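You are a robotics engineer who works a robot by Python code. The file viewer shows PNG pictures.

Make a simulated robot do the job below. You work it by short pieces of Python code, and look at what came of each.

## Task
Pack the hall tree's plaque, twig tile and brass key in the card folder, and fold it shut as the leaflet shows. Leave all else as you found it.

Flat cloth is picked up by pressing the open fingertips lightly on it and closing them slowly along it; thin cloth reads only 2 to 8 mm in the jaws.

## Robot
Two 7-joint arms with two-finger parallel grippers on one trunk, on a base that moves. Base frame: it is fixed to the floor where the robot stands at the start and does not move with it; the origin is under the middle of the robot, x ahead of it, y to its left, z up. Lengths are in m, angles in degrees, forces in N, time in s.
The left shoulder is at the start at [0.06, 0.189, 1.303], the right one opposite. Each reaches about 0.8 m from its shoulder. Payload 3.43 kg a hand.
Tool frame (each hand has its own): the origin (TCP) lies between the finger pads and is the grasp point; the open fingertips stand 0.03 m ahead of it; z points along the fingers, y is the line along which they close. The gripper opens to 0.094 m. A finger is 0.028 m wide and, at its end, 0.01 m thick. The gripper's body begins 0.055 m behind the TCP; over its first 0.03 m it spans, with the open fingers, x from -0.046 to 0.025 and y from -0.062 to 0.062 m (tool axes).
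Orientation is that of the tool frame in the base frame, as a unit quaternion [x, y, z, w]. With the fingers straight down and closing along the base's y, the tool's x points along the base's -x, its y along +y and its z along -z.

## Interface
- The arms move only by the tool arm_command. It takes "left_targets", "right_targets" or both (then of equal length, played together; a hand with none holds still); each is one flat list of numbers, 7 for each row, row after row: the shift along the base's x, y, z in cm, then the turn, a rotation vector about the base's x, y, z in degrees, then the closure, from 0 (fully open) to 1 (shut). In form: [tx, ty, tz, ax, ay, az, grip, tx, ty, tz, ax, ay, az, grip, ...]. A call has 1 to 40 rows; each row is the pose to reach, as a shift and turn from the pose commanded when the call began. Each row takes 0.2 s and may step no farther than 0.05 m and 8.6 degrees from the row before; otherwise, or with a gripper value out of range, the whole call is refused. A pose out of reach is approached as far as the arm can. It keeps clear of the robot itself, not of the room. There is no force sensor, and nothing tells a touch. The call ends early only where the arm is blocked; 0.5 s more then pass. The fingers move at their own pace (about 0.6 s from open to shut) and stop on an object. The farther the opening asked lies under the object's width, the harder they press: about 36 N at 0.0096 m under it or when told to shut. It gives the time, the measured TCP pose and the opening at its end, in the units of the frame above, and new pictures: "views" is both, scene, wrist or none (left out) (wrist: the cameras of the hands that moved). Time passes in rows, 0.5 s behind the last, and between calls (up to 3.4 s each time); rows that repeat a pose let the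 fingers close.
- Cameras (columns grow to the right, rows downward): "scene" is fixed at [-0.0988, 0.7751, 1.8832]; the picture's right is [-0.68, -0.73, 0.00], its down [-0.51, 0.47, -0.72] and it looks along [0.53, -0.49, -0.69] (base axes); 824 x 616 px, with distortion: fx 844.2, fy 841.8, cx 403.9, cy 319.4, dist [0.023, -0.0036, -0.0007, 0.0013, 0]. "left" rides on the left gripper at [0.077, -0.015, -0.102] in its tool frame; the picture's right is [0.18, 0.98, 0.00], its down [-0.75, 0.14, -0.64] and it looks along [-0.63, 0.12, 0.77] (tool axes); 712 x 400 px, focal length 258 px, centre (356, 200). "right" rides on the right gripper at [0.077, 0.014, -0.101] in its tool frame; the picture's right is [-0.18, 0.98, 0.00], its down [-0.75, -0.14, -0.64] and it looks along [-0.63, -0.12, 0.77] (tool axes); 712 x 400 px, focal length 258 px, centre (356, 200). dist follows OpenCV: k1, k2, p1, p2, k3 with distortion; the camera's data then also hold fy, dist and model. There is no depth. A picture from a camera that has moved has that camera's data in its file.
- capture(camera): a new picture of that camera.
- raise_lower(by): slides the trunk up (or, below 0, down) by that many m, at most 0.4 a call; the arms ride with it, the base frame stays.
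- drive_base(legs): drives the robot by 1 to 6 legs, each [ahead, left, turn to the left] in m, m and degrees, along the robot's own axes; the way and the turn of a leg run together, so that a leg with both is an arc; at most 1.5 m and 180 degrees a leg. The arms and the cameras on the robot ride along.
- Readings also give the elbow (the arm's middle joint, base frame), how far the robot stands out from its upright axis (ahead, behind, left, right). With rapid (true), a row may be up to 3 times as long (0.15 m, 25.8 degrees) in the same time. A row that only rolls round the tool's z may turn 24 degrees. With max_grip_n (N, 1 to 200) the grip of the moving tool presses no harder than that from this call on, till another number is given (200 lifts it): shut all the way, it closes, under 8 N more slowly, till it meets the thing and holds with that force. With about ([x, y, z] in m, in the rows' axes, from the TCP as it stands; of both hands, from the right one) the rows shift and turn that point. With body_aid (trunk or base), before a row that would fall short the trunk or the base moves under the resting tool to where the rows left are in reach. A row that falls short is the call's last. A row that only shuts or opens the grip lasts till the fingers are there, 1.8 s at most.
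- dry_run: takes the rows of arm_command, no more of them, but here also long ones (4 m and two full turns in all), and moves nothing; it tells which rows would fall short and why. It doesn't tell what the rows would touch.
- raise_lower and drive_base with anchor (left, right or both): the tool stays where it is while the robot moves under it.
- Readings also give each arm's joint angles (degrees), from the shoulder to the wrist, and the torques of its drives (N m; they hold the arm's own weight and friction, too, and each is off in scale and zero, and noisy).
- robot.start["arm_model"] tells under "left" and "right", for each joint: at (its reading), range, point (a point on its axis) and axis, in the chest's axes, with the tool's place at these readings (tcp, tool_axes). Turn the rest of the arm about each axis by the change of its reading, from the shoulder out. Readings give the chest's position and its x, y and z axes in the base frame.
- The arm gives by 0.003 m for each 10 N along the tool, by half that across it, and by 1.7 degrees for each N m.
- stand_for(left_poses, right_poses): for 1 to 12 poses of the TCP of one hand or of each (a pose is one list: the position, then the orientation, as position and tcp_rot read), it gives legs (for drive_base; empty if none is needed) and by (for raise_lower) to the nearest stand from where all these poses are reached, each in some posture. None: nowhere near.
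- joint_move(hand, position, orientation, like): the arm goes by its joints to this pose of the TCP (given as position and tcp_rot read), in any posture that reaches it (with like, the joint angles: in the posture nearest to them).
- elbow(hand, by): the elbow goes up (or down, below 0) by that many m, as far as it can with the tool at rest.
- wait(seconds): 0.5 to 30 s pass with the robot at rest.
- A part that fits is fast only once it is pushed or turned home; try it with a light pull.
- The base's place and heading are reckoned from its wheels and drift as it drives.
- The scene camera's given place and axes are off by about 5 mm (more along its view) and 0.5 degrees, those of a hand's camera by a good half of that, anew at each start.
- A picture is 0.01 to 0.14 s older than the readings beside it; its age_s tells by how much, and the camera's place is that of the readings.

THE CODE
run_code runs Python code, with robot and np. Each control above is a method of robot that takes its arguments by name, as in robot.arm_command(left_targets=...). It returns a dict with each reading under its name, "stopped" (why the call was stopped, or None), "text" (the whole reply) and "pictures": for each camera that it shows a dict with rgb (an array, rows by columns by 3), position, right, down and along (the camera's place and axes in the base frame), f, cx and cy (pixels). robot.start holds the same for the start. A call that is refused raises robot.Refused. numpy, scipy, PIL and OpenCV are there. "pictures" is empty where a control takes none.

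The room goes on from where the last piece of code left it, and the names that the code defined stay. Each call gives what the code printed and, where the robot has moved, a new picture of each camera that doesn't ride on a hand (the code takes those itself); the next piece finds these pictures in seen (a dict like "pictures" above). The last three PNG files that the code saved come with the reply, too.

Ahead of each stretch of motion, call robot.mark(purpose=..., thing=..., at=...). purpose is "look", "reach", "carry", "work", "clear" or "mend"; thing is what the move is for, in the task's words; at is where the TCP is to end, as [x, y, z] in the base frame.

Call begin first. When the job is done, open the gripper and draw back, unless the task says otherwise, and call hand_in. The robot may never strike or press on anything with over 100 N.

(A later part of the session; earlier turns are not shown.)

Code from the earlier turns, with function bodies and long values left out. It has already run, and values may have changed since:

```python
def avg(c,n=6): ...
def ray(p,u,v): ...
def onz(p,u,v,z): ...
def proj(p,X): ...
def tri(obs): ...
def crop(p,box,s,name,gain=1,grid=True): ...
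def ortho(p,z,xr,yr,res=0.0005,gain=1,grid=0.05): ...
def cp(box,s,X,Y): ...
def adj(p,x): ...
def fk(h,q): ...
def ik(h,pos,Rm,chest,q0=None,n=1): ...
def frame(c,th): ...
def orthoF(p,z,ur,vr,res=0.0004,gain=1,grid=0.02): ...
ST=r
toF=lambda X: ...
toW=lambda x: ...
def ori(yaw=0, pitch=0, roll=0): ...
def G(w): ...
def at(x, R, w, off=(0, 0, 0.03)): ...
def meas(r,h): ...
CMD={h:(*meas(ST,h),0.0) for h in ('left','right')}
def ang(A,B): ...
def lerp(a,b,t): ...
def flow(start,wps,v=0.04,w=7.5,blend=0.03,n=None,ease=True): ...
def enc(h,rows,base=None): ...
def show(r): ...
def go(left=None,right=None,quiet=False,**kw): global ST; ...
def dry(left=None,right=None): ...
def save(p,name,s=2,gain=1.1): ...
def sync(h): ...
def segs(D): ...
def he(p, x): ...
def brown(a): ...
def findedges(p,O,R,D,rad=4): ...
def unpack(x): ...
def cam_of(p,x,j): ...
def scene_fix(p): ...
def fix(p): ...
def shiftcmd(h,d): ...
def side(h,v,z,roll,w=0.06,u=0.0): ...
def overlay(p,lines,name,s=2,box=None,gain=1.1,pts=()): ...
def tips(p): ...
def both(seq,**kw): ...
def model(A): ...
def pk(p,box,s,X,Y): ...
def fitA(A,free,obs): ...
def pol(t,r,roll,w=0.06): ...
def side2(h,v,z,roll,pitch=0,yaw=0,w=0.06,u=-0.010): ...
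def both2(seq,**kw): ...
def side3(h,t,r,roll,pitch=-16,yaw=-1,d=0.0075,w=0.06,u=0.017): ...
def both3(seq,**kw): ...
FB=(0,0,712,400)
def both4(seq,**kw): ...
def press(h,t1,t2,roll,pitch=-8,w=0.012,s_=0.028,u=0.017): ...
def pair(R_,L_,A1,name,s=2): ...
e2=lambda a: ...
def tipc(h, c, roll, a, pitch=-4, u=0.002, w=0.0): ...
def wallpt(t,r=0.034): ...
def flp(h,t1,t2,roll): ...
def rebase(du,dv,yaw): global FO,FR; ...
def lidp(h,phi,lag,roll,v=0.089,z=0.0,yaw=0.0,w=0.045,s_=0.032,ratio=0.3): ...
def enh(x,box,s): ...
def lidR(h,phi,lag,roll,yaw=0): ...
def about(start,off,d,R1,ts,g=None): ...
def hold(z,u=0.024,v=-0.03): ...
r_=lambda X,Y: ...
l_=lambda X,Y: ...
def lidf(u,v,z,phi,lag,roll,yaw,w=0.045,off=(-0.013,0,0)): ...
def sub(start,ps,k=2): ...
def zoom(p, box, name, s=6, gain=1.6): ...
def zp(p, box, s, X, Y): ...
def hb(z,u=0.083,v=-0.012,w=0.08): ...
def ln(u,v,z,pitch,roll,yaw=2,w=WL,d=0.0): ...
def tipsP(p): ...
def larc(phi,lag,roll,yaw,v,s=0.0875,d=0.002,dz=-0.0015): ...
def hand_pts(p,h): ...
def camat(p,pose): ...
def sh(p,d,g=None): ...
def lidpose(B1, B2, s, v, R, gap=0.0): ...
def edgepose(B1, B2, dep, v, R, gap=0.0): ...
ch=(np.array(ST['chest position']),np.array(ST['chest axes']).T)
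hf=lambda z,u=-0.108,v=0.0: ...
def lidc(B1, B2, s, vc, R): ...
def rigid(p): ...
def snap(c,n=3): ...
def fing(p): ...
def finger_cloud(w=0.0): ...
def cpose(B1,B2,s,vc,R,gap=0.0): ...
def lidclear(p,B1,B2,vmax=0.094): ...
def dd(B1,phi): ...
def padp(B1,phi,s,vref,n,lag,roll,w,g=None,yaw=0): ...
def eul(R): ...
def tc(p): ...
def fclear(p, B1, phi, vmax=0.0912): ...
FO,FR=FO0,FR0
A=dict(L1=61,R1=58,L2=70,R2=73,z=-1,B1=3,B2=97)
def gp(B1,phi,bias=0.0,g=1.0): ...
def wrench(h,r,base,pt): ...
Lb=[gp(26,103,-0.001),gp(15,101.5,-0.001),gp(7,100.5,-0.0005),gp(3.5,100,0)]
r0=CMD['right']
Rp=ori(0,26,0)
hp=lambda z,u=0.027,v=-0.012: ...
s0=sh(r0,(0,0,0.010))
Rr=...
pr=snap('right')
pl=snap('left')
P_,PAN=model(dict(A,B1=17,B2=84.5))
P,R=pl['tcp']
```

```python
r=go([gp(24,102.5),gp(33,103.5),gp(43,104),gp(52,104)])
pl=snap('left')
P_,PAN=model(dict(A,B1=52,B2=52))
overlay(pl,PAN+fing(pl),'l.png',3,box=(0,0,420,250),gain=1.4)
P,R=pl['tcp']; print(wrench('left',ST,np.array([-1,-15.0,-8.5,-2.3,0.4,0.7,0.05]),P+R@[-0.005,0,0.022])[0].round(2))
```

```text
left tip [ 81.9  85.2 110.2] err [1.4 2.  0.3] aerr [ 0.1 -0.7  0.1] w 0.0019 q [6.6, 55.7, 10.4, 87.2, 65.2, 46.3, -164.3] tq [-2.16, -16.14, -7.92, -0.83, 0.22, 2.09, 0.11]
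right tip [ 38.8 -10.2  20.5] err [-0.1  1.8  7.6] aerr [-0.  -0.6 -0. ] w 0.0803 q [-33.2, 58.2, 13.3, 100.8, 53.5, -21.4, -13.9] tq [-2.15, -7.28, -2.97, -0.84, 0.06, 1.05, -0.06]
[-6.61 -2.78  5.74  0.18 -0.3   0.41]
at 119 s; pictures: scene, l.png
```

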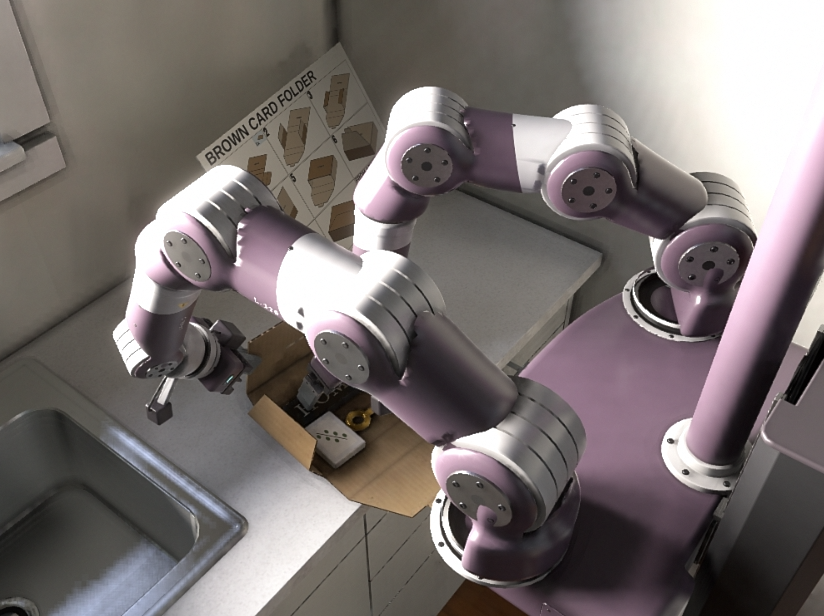

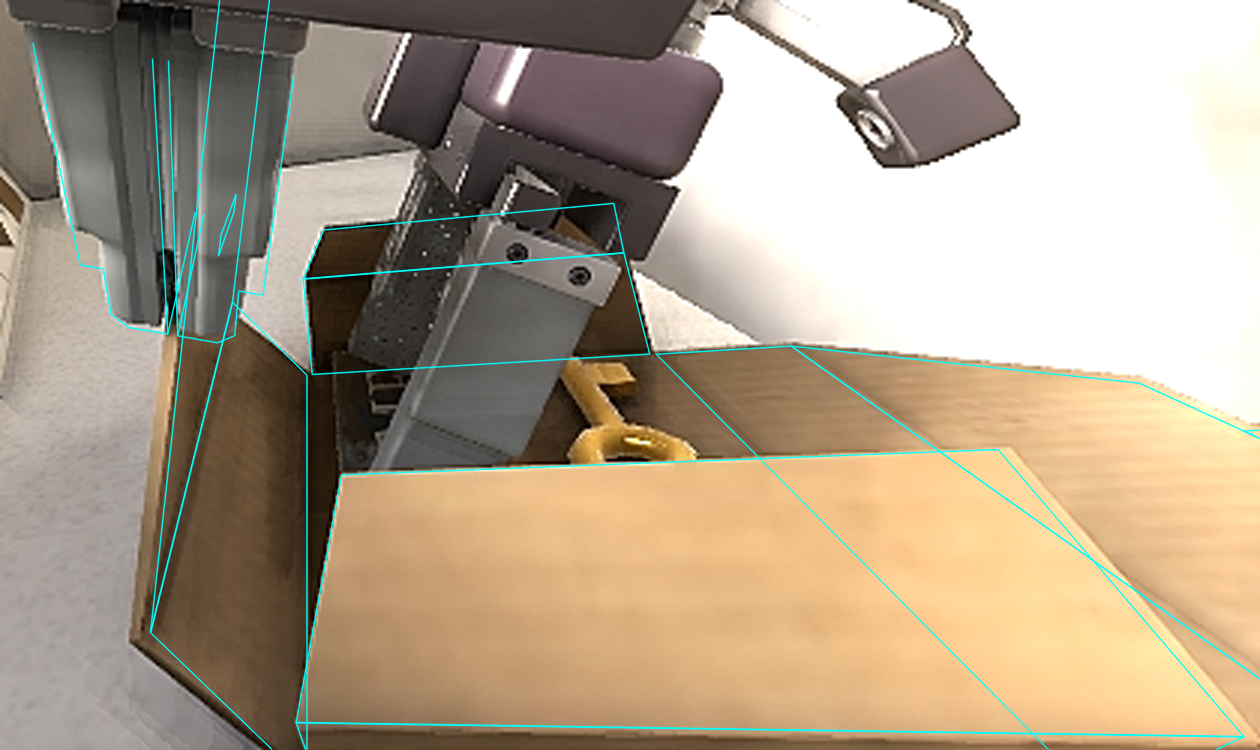

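```python
PU3=[gp(62,104),gp(72,104),gp(81,103),gp(89,102),gp(95,101)]
r=go(PU3)
pl=snap('left'); pr=snap('right')
P_,PAN=model(dict(A,B1=90,B2=11))
overlay(pl,PAN+fing(pl),'l.png',3,box=(0,0,420,250),gain=1.4)
overlay(pr,PAN,'r.png',2)
P,R=pl['tcp']; print(wrench('left',ST,np.array([-1,-14.4,-8.3,-2.1,0.4,0.7,0.05]),P+R@[-0.005,0,0.022])[0].round(2))
```

```text
left tip [ 55.4  84.6 123.7] err [2.7 1.4 3.2] aerr [-0.1 -1.5  0.5] w 0.0022 q [7.4, 50.6, 12.1, 93.0, 64.9, 46.0, -164.7] tq [-1.93, -9.96, -4.8, 1.25, -0.8, 0.94, 0.4]
right tip [ 38.9 -10.2  20.5] err [-0.1  1.8  7.6] aerr [-0.  -0.7 -0. ] w 0.0803 q [-33.2, 58.3, 13.2, 100.7, 53.6, -21.4, -14.0] tq [-1.61, -6.75, -2.72, -0.37, 0.15, 1.09, -0.08]
[-3.59 -1.02 -5.23 -0.09  0.97 -0.34]
at 120 s; pictures: scene, l.png, r.png
```

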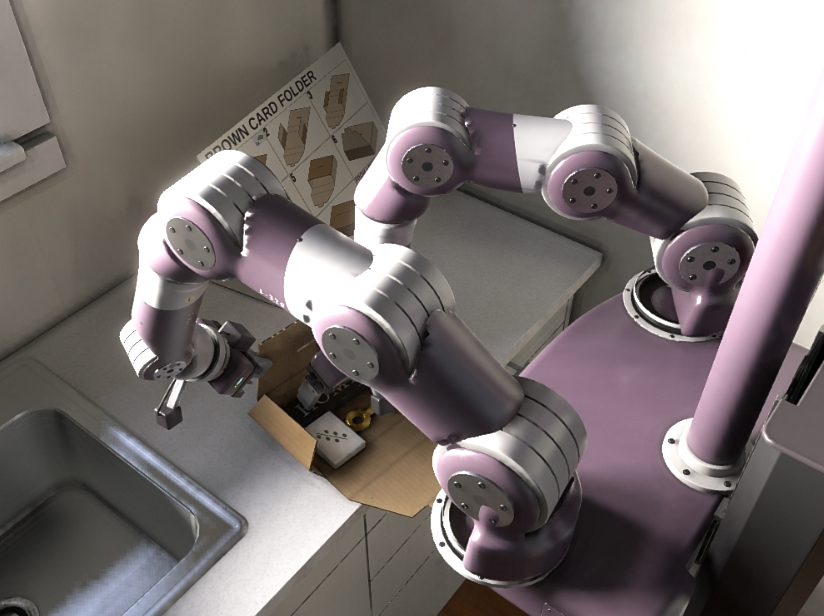

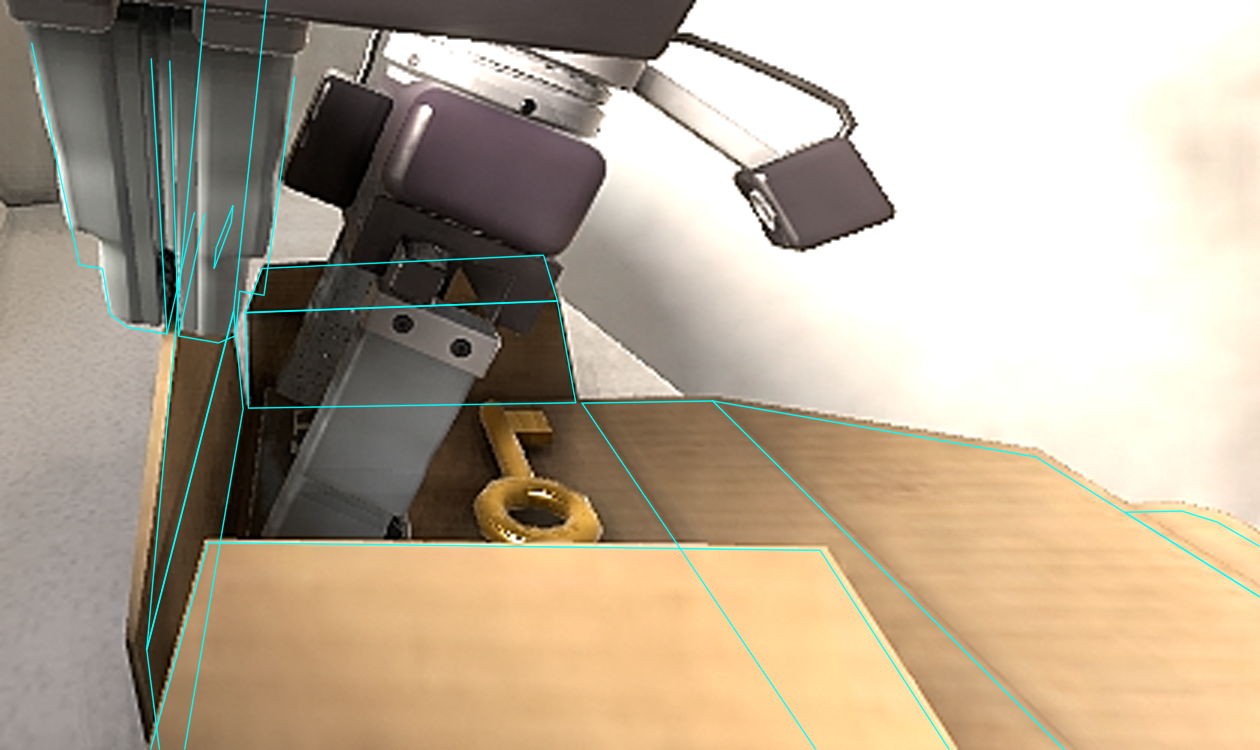

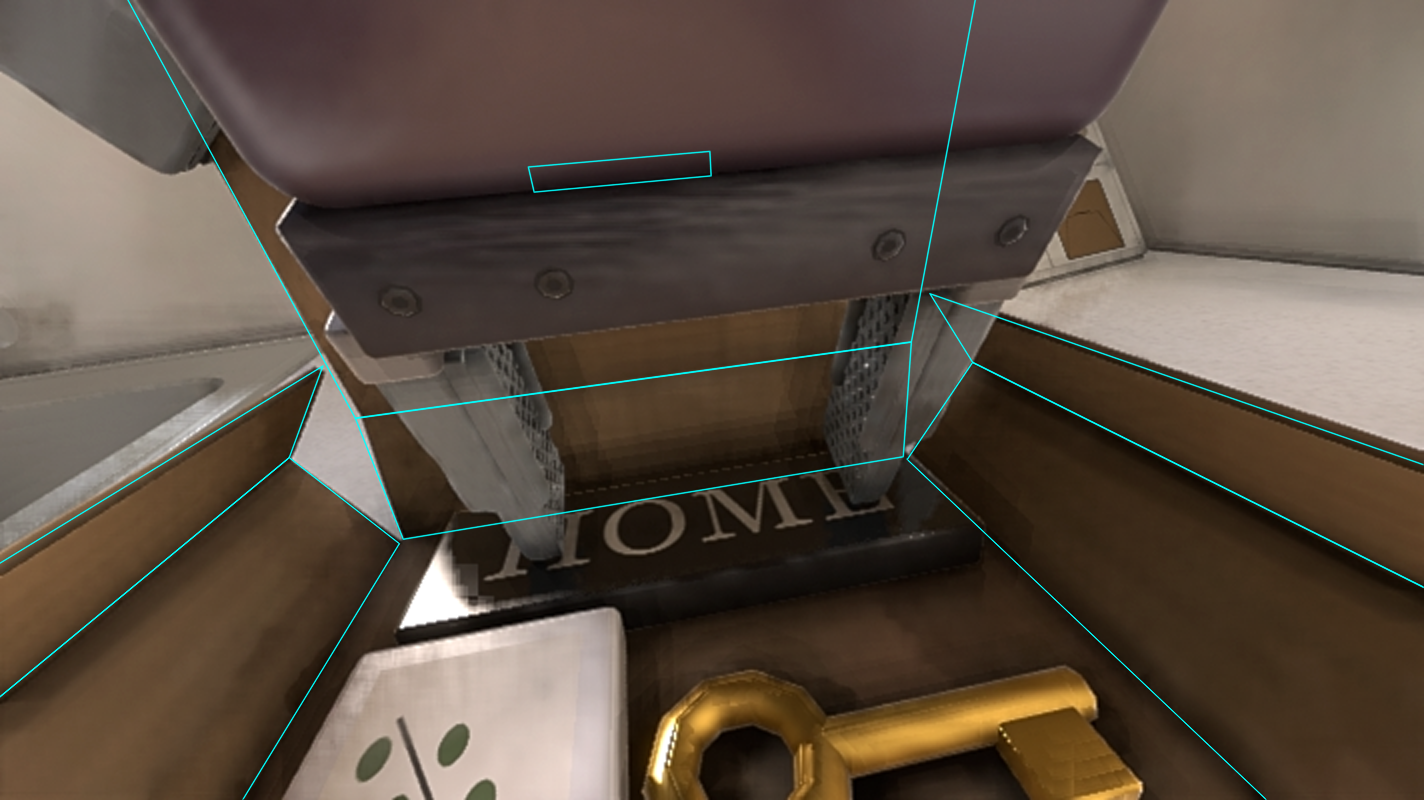

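```python
PU4=[gp(100,97),gp(105,93)]
r=go(PU4)
pl=snap('left'); pr=snap('right')
P_,PAN=model(dict(A,B1=98,B2=-3))
overlay(pl,PAN+fing(pl),'l.png',3,box=(0,0,420,250),gain=1.4)
overlay(pr,PAN,'r.png',2)
```

```text
left tip [ 57.1  84.2 127. ] err [1.7 1.  6.8] aerr [ 0.1 -1.2  0.1] w 0.0022 q [6.5, 55.0, 7.6, 87.6, 53.2, 51.3, -147.7] tq [-0.68, -9.09, -4.22, 0.72, -0.81, 0.29, 0.25]
right tip [ 38.9 -10.2  20.5] err [-0.1  1.8  7.6] aerr [-0.  -0.7 -0. ] w 0.0803 q [-33.2, 58.4, 13.2, 100.7, 53.6, -21.4, -14.0] tq [-1.54, -6.03, -2.68, -0.43, 0.21, 0.99, -0.1]
at 121 s; pictures: scene, l.png, r.png
```

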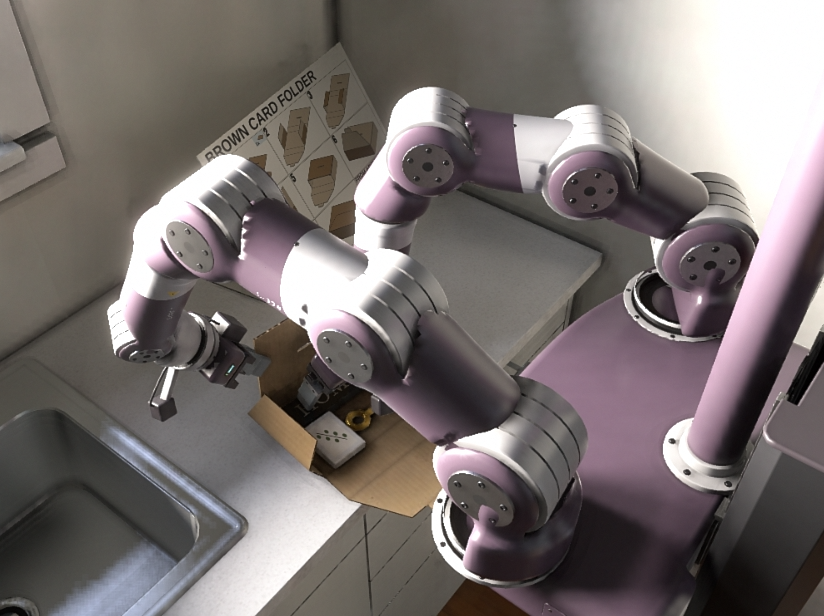

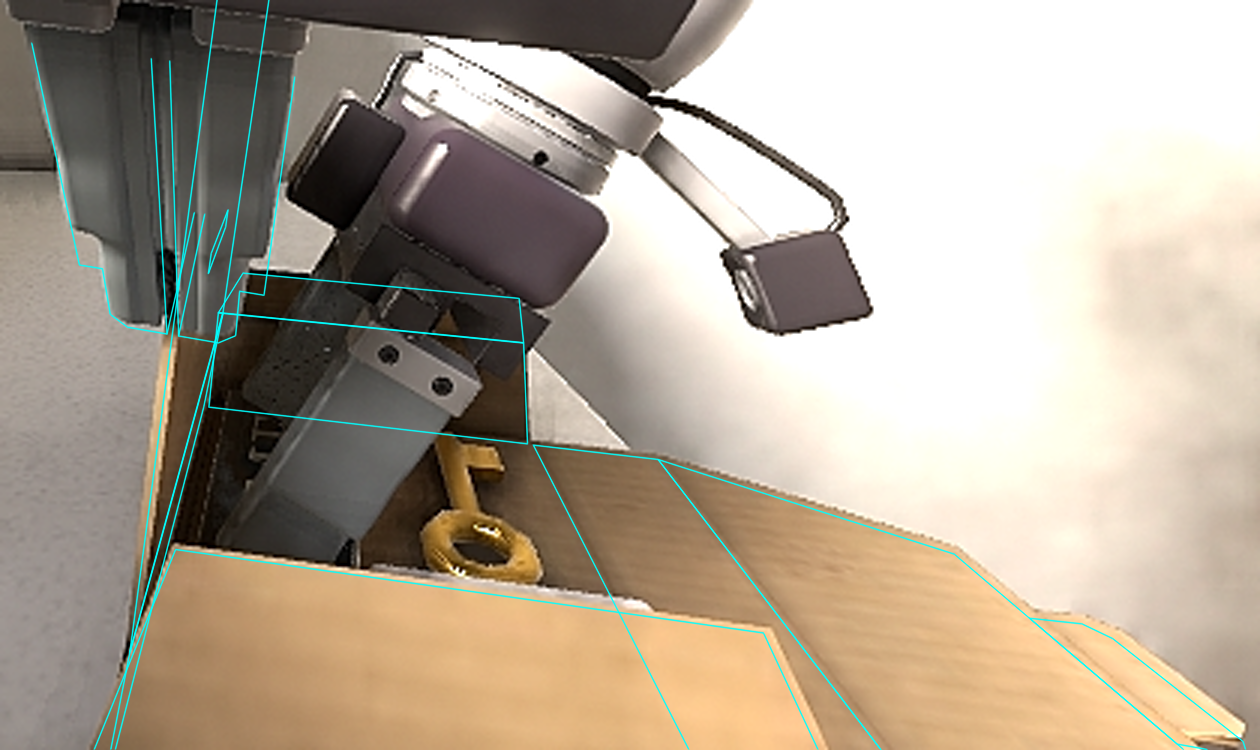

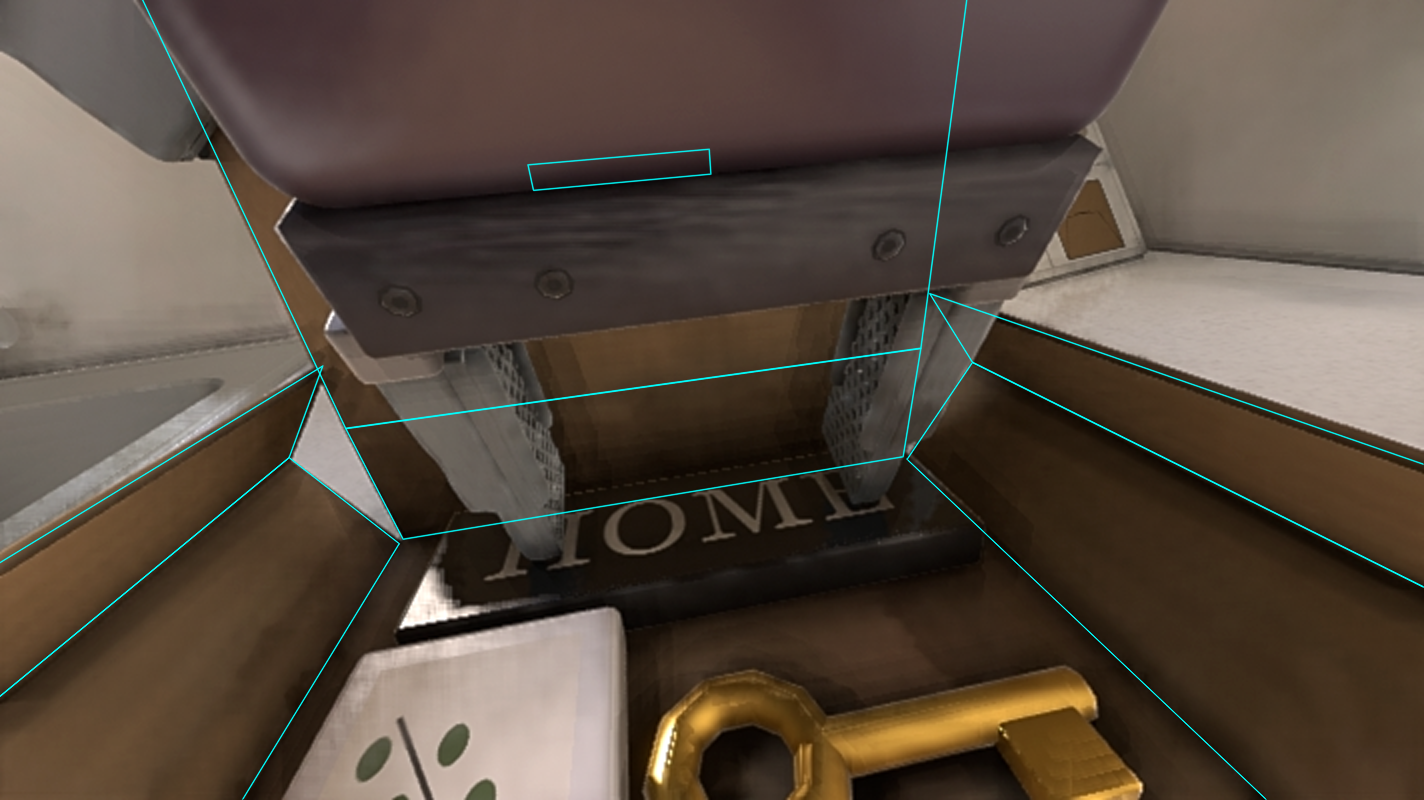

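```python
def gp2(B1,phi,dz=0.001):
    p=gp(B1,phi); return (p[0]+[0,0,dz],p[1],p[2])
r=go([gp2(97,96),gp2(88,99)])
pl=snap('left'); pr=snap('right')
P_,PAN=model(dict(A,B1=88,B2=11))
overlay(pl,PAN+fing(pl),'l.png',3,box=(0,0,420,250),gain=1.4)
P,R=pl['tcp']; print(wrench('left',ST,np.array([-0.6,-14.4,-8.3,-2.1,0.3,0.6,0.05]),P+R@[-0.005,0,0.022])[0].round(2))
```

```text
left tip [ 61.6  83.8 125.1] err [1.  0.7 3. ] aerr [-0.2 -0.8  0.3] w 0.0022 q [6.9, 52.7, 10.2, 90.0, 60.0, 48.0, -157.6] tq [-1.01, -12.51, -6.6, -1.13, 0.0, 1.03, 0.22]
right tip [ 38.9 -10.1  20.5] err [-0.1  1.9  7.6] aerr [-0.  -0.7 -0. ] w 0.0803 q [-33.2, 58.3, 13.2, 100.7, 53.6, -21.3, -14.1] tq [-1.95, -6.23, -2.96, -0.78, 0.21, 1.0, -0.07]
[ 0.56 -0.06 -3.21 -0.59  0.63 -0.4 ]
at 122 s; pictures: scene, l.png
```

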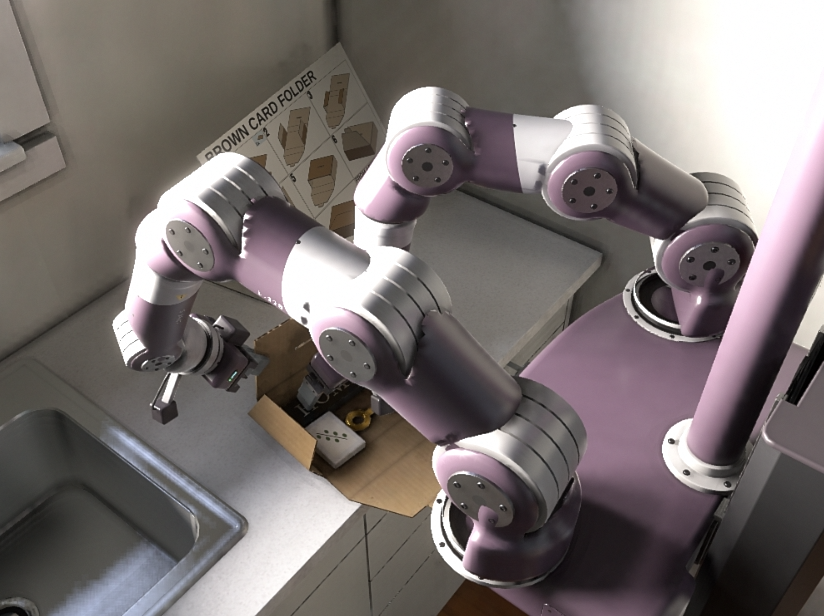

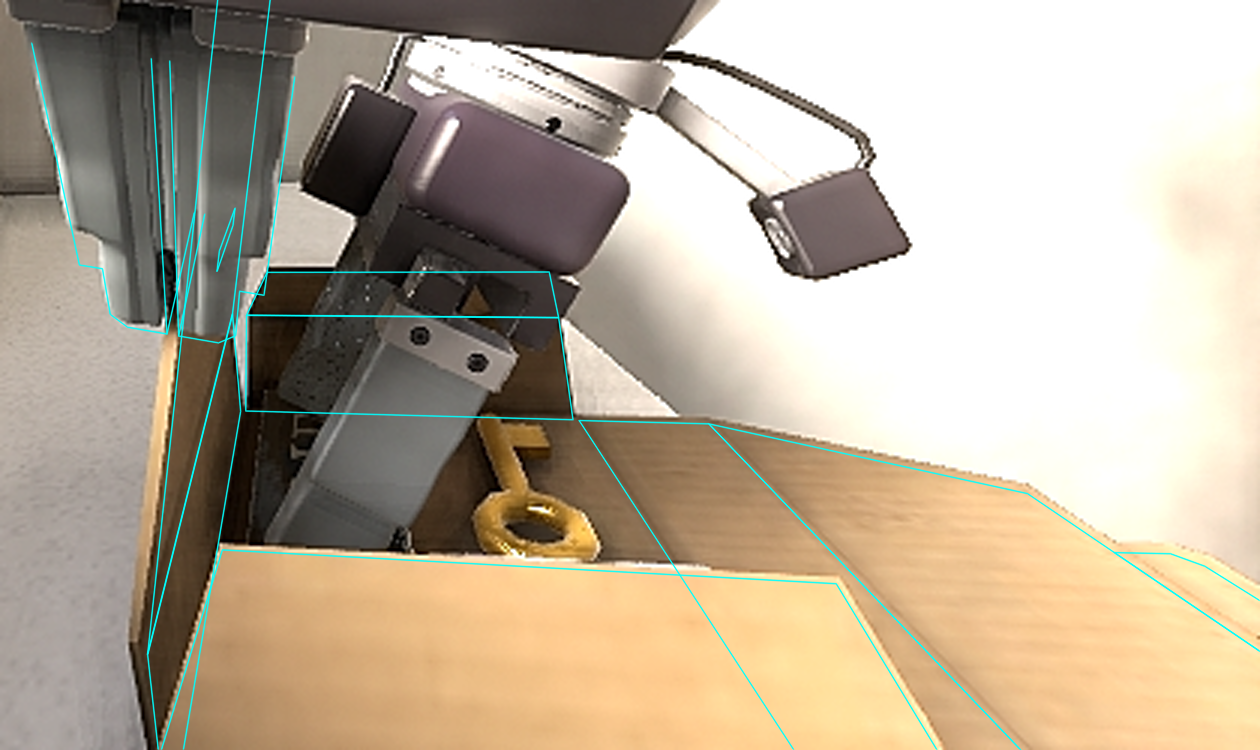

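```python
l0=CMD['left']
robot.mark(purpose='clear',thing='card folder lid',at=list(sh(l0,(0.012,0,0))[0]))
r=go([sh(l0,(0.004,0,0),G(0.012)),sh(l0,(0.012,0,0),G(0.03))])
pl=snap('left'); pr=snap('right')
P_,PAN=model(dict(A,B1=76,B2=30))
overlay(pl,PAN+fing(pl),'l.png',3,box=(0,0,420,250),gain=1.4)
overlay(pr,PAN,'r.png',2)
```

```text
left tip [ 71.2  82.3 122.7] err [-1.1 -0.8  0.7] aerr [-0.1 -0.   0.2] w 0.0303 q [6.3, 54.7, 9.1, 87.3, 58.3, 49.0, -154.4] tq [-0.07, -14.84, -8.66, -2.62, 0.28, 0.53, 0.06]
right tip [ 38.9 -10.2  20.5] err [-0.1  1.8  7.6] aerr [-0.  -0.7 -0. ] w 0.0803 q [-33.2, 58.3, 13.2, 100.7, 53.6, -21.3, -14.0] tq [-1.58, -6.29, -2.59, -0.56, 0.14, 0.95, -0.05]
at 123 s; pictures: scene, l.png, r.png
```

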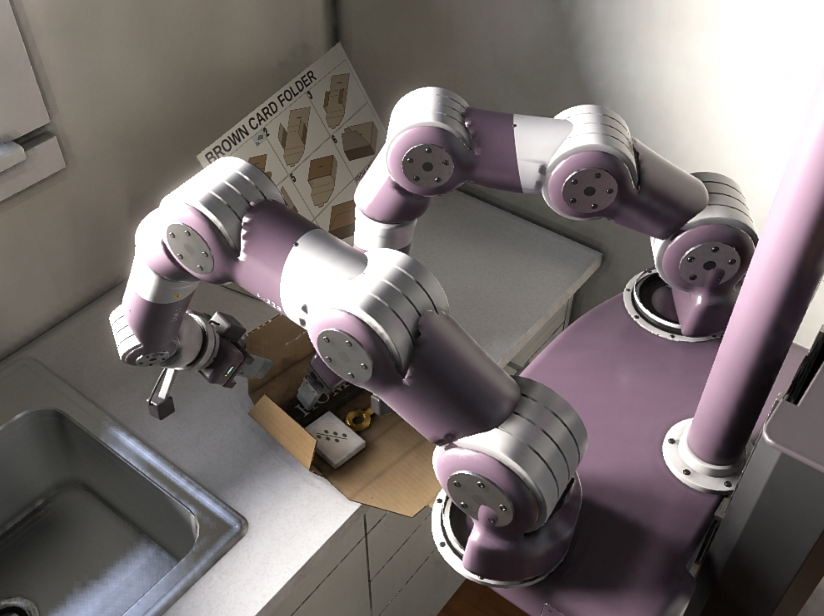

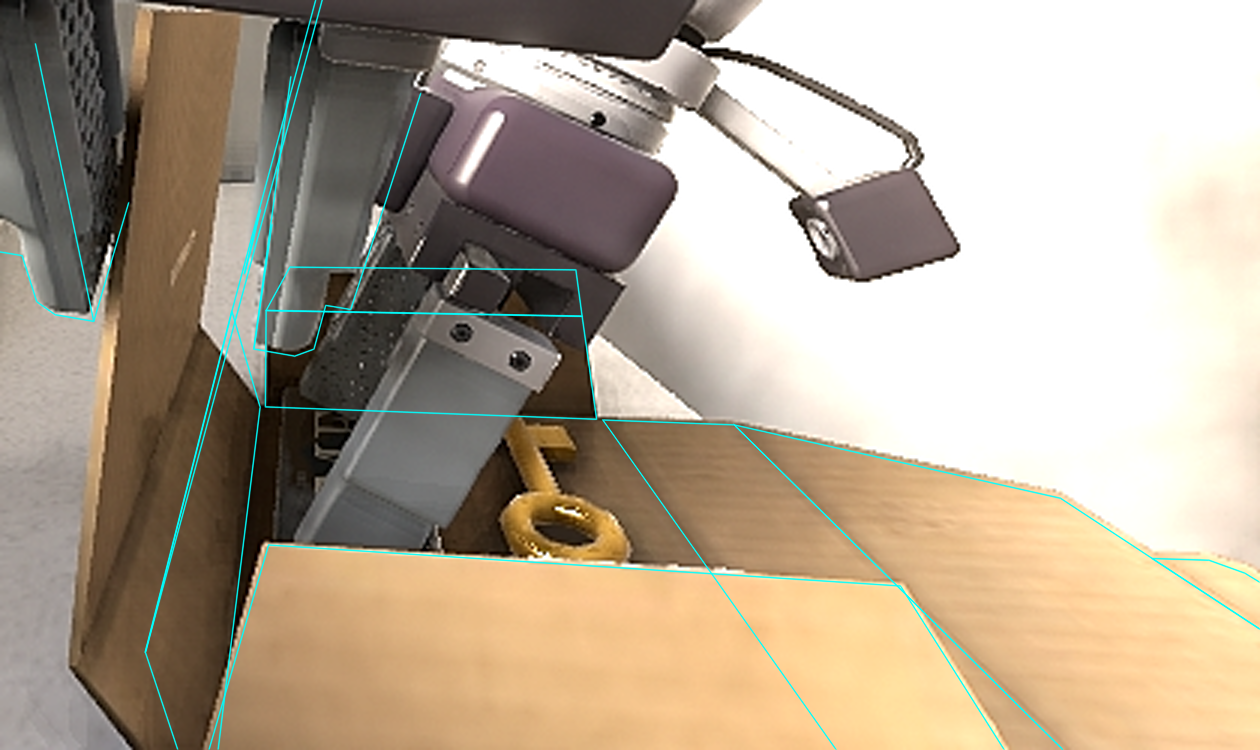

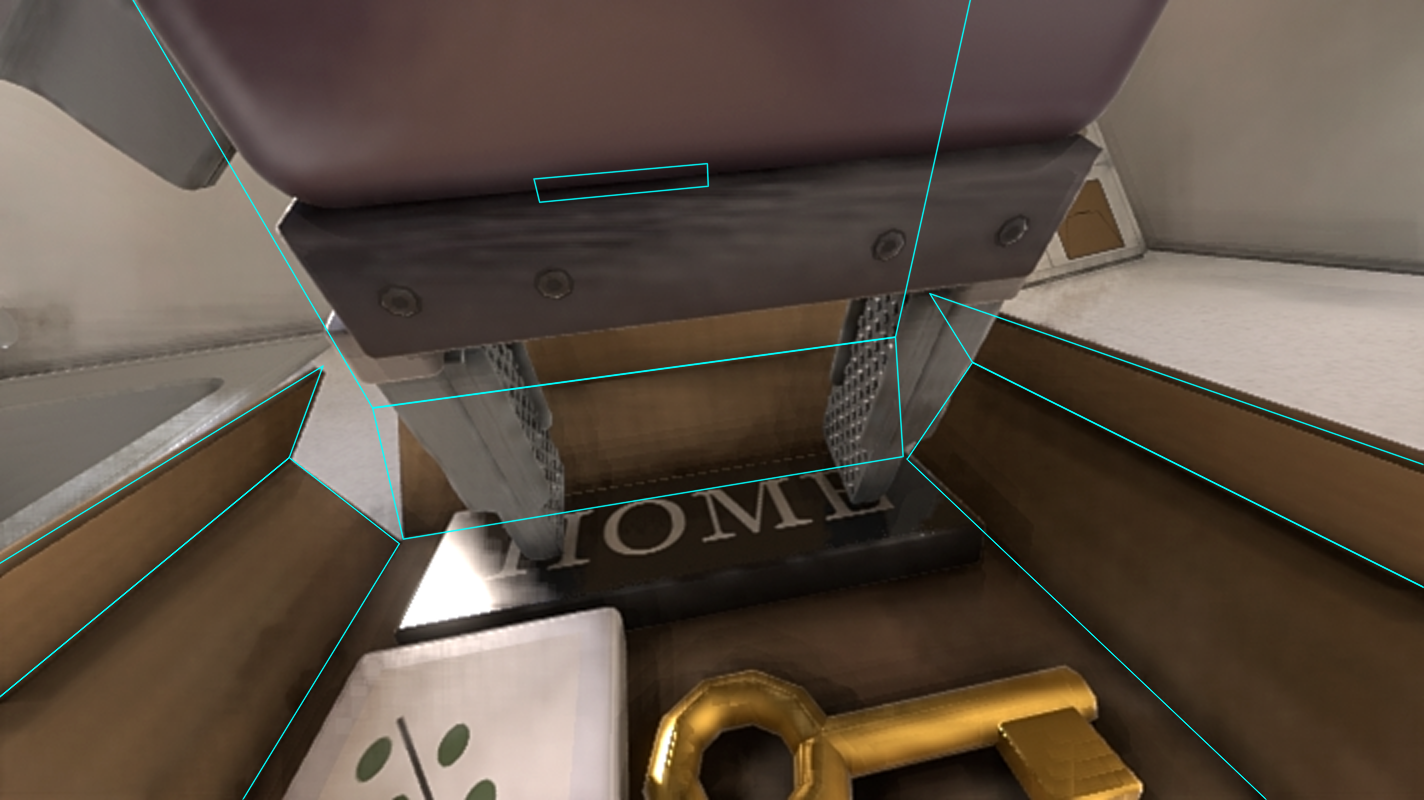

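```python
bx=(0,0,420,250)
obs=[('B1l',pk(pl,bx,3,80,663)),('B1r',pk(pl,bx,3,201,326)),('S0l',pk(pl,bx,3,175,280)),('S0r',pk(pl,bx,3,193,238))]
A1=fitA(dict(A,B1=55,B2=42),['B1','B2'],obs)
WO=0.085
def inner(B1,B2,s,R,v=0.055,w=WO,gap=0.0):
    phi=B1+B2; c=np.array([0.0709,-0.001])+0.046*e2(B1)+s*e2(phi)-(0.001+gap)*e2(phi+90)
    return at((c[0],v,c[1]-0.0012),R,w,off=(0.0135,-w/2,0.03))
def cloud(p):
    w=0.094*(1-p[2]); F=finger_cloud(w); F=F[~((F[:,2]<-0.054)&(F[:,0]<-0.027)&(abs(F[:,1])>0.036))]
    return F,(F@p[1].T+p[0]-FO)@FR
def lclear(p,B1,B2):
    F,Q=cloud(p); phi=B1+B2; c=np.array([0.0709,-0.001])+0.046*e2(B1); d=Q[:,[0,2]]-c; S=d@e2(phi); N=d@e2(phi+90)+0.001
    m=(S<0.139)&(S>0)&(Q[:,1]<0.094)
    if not m.any(): return None
    i=np.where(m)[0][N[m].argmax()]; return round(N[i]*1000,1),F[i].round(3).tolist()
Rc=ori(0,8,-18)
l0=CMD['left']
T=[sh(l0,(0.012,0.006,0)),sh(l0,(0.020,0.034,0)),at((0.125,0.120,0.116),ori(-62,8,-32),0.03),at((0.142,0.108,0.106),ori(-28,8,-24),0.055),inner(52,38,0.074,Rc,gap=0.020)]
Lt=flow(l0,T,0.024,8.3,0.012)
print(len(Lt))
for p in Lt: print(tc(p),round(0.094*(1-p[2]),3),lclear(p,52,38))
CL=[(53,46,0.074),(55,60,0.064),(60,72,0.053),(66,78,0.049),(74,86,0.048),(82,91,0.048),(90,90,0.048)]
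q=ST['left_joint angles']
for B1,B2,s in CL:
    p=inner(B1,B2,s,Rc); e,q=ik('left',p[0],p[1],ch,q)[0]
    print(B1,B2,round(e,2),q.round(0),lclear(p,B1,B2),(toF(p[0]+p[1]@[0.0135,WO/2,0.03])*1000).round(0))
```

```text
{'B1': 58.1, 'B2': 40.9} res [-1.6 -2.1 -0.3  1.3  1.  -2.  -0.9  0.2]
15
[ 81.9  89.1 121.9] 0.03 (np.float64(47.7), [-0.014, -0.025, 0.007])
[ 90.7 109.9 121.8] 0.03 None
[100.5 117.4 120.5] 0.03 None
[108.4 118.5 119.1] 0.03 None
[115.9 119.1 117.6] 0.03 None
[122.4 118.6 115.9] 0.032 None
[127.9 117.1 113.9] 0.036 (np.float64(-13.3), [-0.014, -0.027, 0.029])
[132.4 114.9 111.7] 0.041 (np.float64(-13.4), [-0.007, -0.031, 0.025])
[136.2 112.1 109.4] 0.047 (np.float64(-8.7), [0.007, -0.034, 0.025])
[138.6 109.2 107. ] 0.053 (np.float64(-1.8), [0.014, -0.041, 0.003])
[139.4 106.1 104.5] 0.06 (np.float64(-1.2), [0.014, -0.044, -0.025])
[138.4 102.8 102. ] 0.068 (np.float64(-2.9), [0.014, -0.048, -0.035])
[136.1  99.4  99.3] 0.076 (np.float64(-6.1), [0.014, -0.052, -0.035])
[134.4  97.   97.5] 0.082 (np.float64(-9.3), [0.014, -0.055, -0.035])
[133.6  96.   96.7] 0.085 (np.float64(-10.4), [0.014, -0.042, -0.039])
53 46 0.0 [ -2.  58.   1.  88.  37.  32. -36.] (np.float64(0.2), [0.014, -0.042, 0.03]) [ 88. 136.  82.]
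55 60 0.0 [ -2.  57.   3.  91.  41.  29. -41.] (np.float64(0.5), [0.014, -0.042, 0.03]) [ 71. 136.  68.]
60 72 0.0 [ -1.  57.   6.  92.  46.  26. -47.] (np.float64(0.8), [0.014, -0.042, 0.03]) [ 59. 136.  51.]
66 78 0.0 [ -1.  57.   8.  93.  49.  25. -50.] (np.float64(1.0), [0.014, -0.042, 0.03]) [ 51. 136.  43.]
74 86 0.0 [ -1.  56.  10.  94.  54.  23. -56.] (np.float64(1.1), [0.014, -0.042, 0.03]) [ 39. 136.  33.]
82 91 0.0 [ -1.  55.  13.  94.  59.  22. -61.] (np.float64(1.2), [0.014, -0.042, 0.03]) [ 30. 136.  24.]
90 90 0.0 [ -1.  55.  15.  94.  62.  21. -64.] (np.float64(1.2), [0.014, -0.042, 0.03]) [ 23. 136.  19.]
at 123 s; pictures: none, as the robot has not moved
```

```python
T=[sh(l0,(0.012,0.006,0)),sh(l0,(0.020,0.034,0)),at((0.127,0.121,0.116),ori(-62,8,-32),0.03),at((0.147,0.110,0.106),ori(-28,8,-24),0.055),inner(52,38,0.074,Rc,gap=0.020)]
Lt=flow(l0,T,0.024,8.3,0.012)
r0=CMD['right']; s0=sh(r0,(0,0,0.011))
Rr=[r0,s0]+flow(s0,[hp(0.036,0.020),hf(0.036,-0.092,-0.004),hf(0.012,-0.108,-0.004),hf(0.001,-0.108,-0.004)],0.026,6,0.018)+[hf(-0.003,-0.108,-0.004),hf(-0.007,-0.108,-0.004)]
print(len(Lt),len(Rr))
for p in Rr[1:]:
    t=tipsP(p); i=t[:,2].argmin(); print(t[i].round(0),end=' ')
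robot.mark(purpose='reach',thing='card folder lid',at=list(Lt[-1][0]))
r=go(Lt,Rr)
pl=snap('left'); pr=snap('right')
P_,PAN=model(dict(A,B1=56,B2=36))
overlay(pl,PAN+fing(pl),'l.png',2,gain=1.3)
overlay(pr,PAN,'r.png',2)
```

```text
15 13
[ 26. -52.  18.] [22. 36. 28.] [ 2. 37. 35.] [-21.  38.  35.] [-44.  40.  36.] [-66.  41.  36.] [-89.  43.  34.] [-100.  -44.   21.] [-106.  -44.    7.] [-107.  -44.    1.] [-107.  -44.   -3.] [-107.  -44.   -7.] left tip [134.5  96.1  97.4] err [0.9 0.1 0.7] aerr [0.1 0.  0.2] w 0.0848 q [-2.4, 62.7, 0.2, 78.0, 31.9, 36.7, -29.0] tq [-0.18, -17.13, -9.19, -3.08, 0.22, 0.01, 0.11]
right tip [-96.4  -2.5   5.3] err [-0.8  0.8  8.3] aerr [ 0.  -0.2  0.1] w 0.0799 q [-46.9, 49.5, 26.8, 107.5, 43.1, -20.8, 8.2] tq [-1.98, -5.58, -2.27, -0.5, -0.02, 0.99, -0.03]
at 126 s; pictures: scene, l.png, r.png
```

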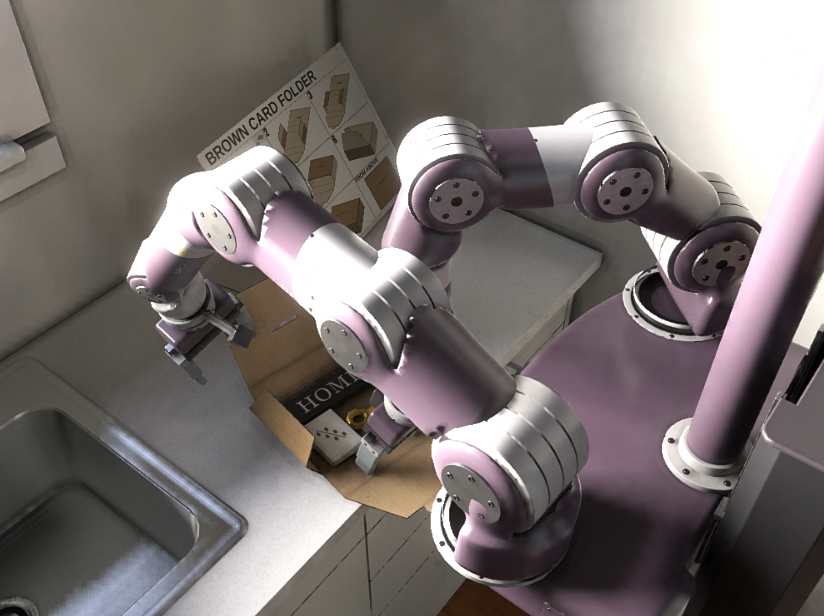

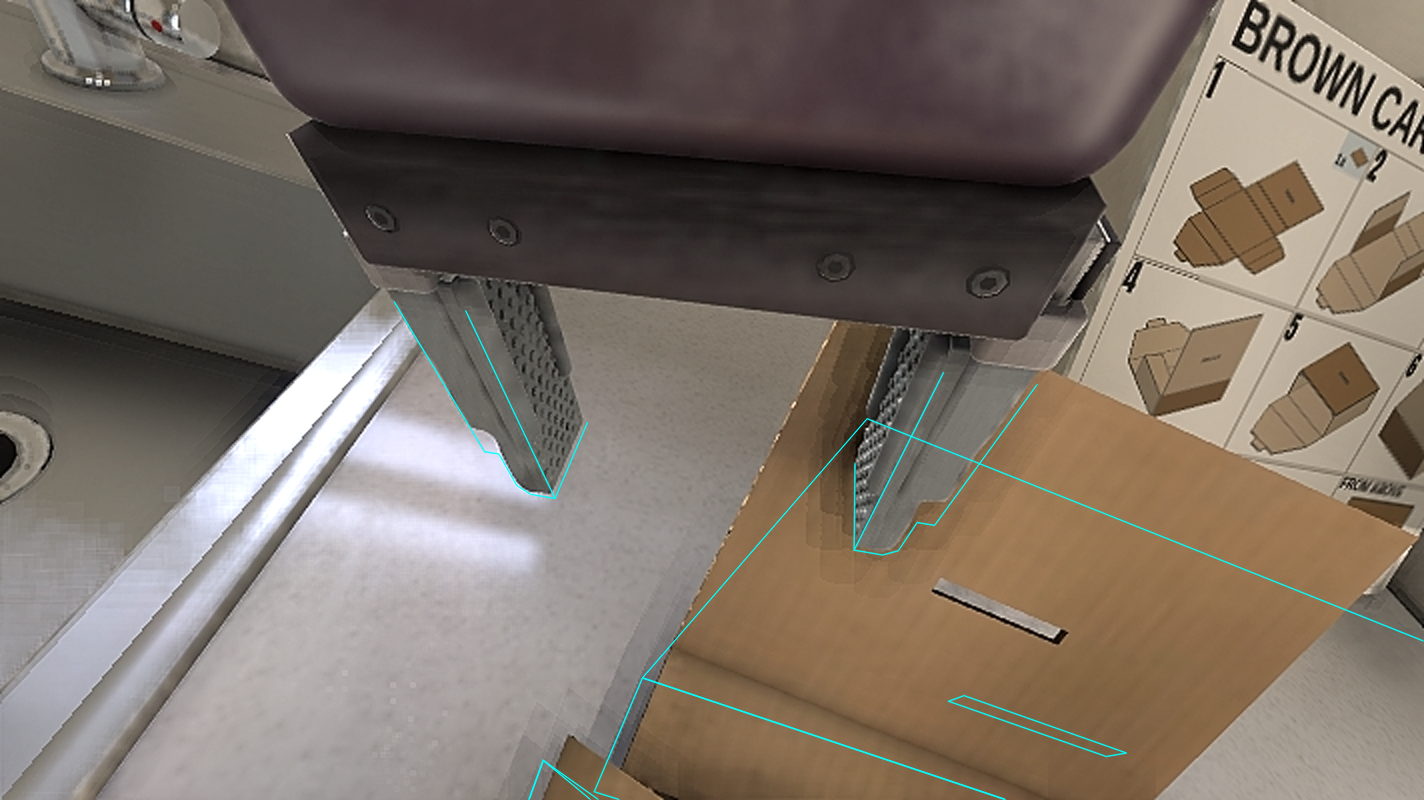

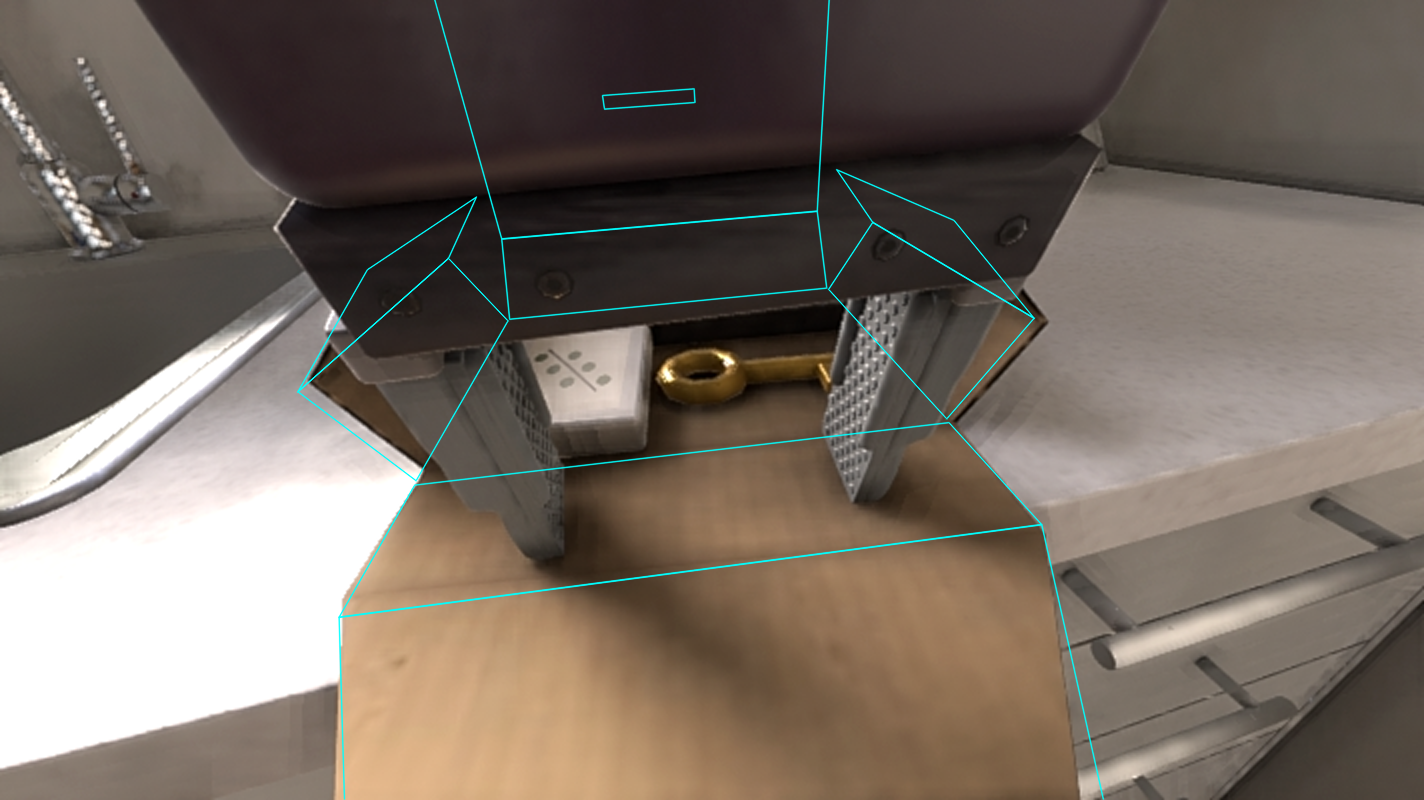

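```python
ps=snap('scene')
obs=[('B1l',pk(pl,FB,2,677,641)),('B2r',pk(pl,FB,2,1414,538)),('S0l',pk(pl,FB,2,934,590)),('S1l',pk(pl,FB,2,943,578)),('S1r',pk(pl,FB,2,1067,632)),('S0r',pk(pl,FB,2,1060,643)),('L2b',pk(pl,FB,2,571,738)),
('F1l',pk(pr,FB,2,343,599)),('L0f',pk(pr,FB,2,424,469)),('L1f',pk(pr,FB,2,309,382)),('R1f',pk(pr,FB,2,1045,320)),('F1r',pk(pr,FB,2,1043,524))]
A1=fitA(dict(A,B1=45,B2=20),['B2','B1','u','v','yaw'],obs)
P_,PAN=model(A1)
overlay(pl,PAN+fing(pl),'l.png',2,gain=1.3)
overlay(ps,PAN,'b.png',4,box=(150,250,460,530),gain=1.2)
```

```text
{'B2': 9.9, 'B1': 55.1, 'u': 5.8, 'v': 1.7, 'yaw': -1.6} res [ 12.4  -4.9  -7.1   7.4   5.1   1.6   4.6   3.1   0.4   3.5   2.5   2.
 -40.8 -25.1   4.1   3.9   5.    1.7   3.5   2.1  13.6   2.1  13.7   3.1]
at 126 s; pictures: l.png, b.png
```

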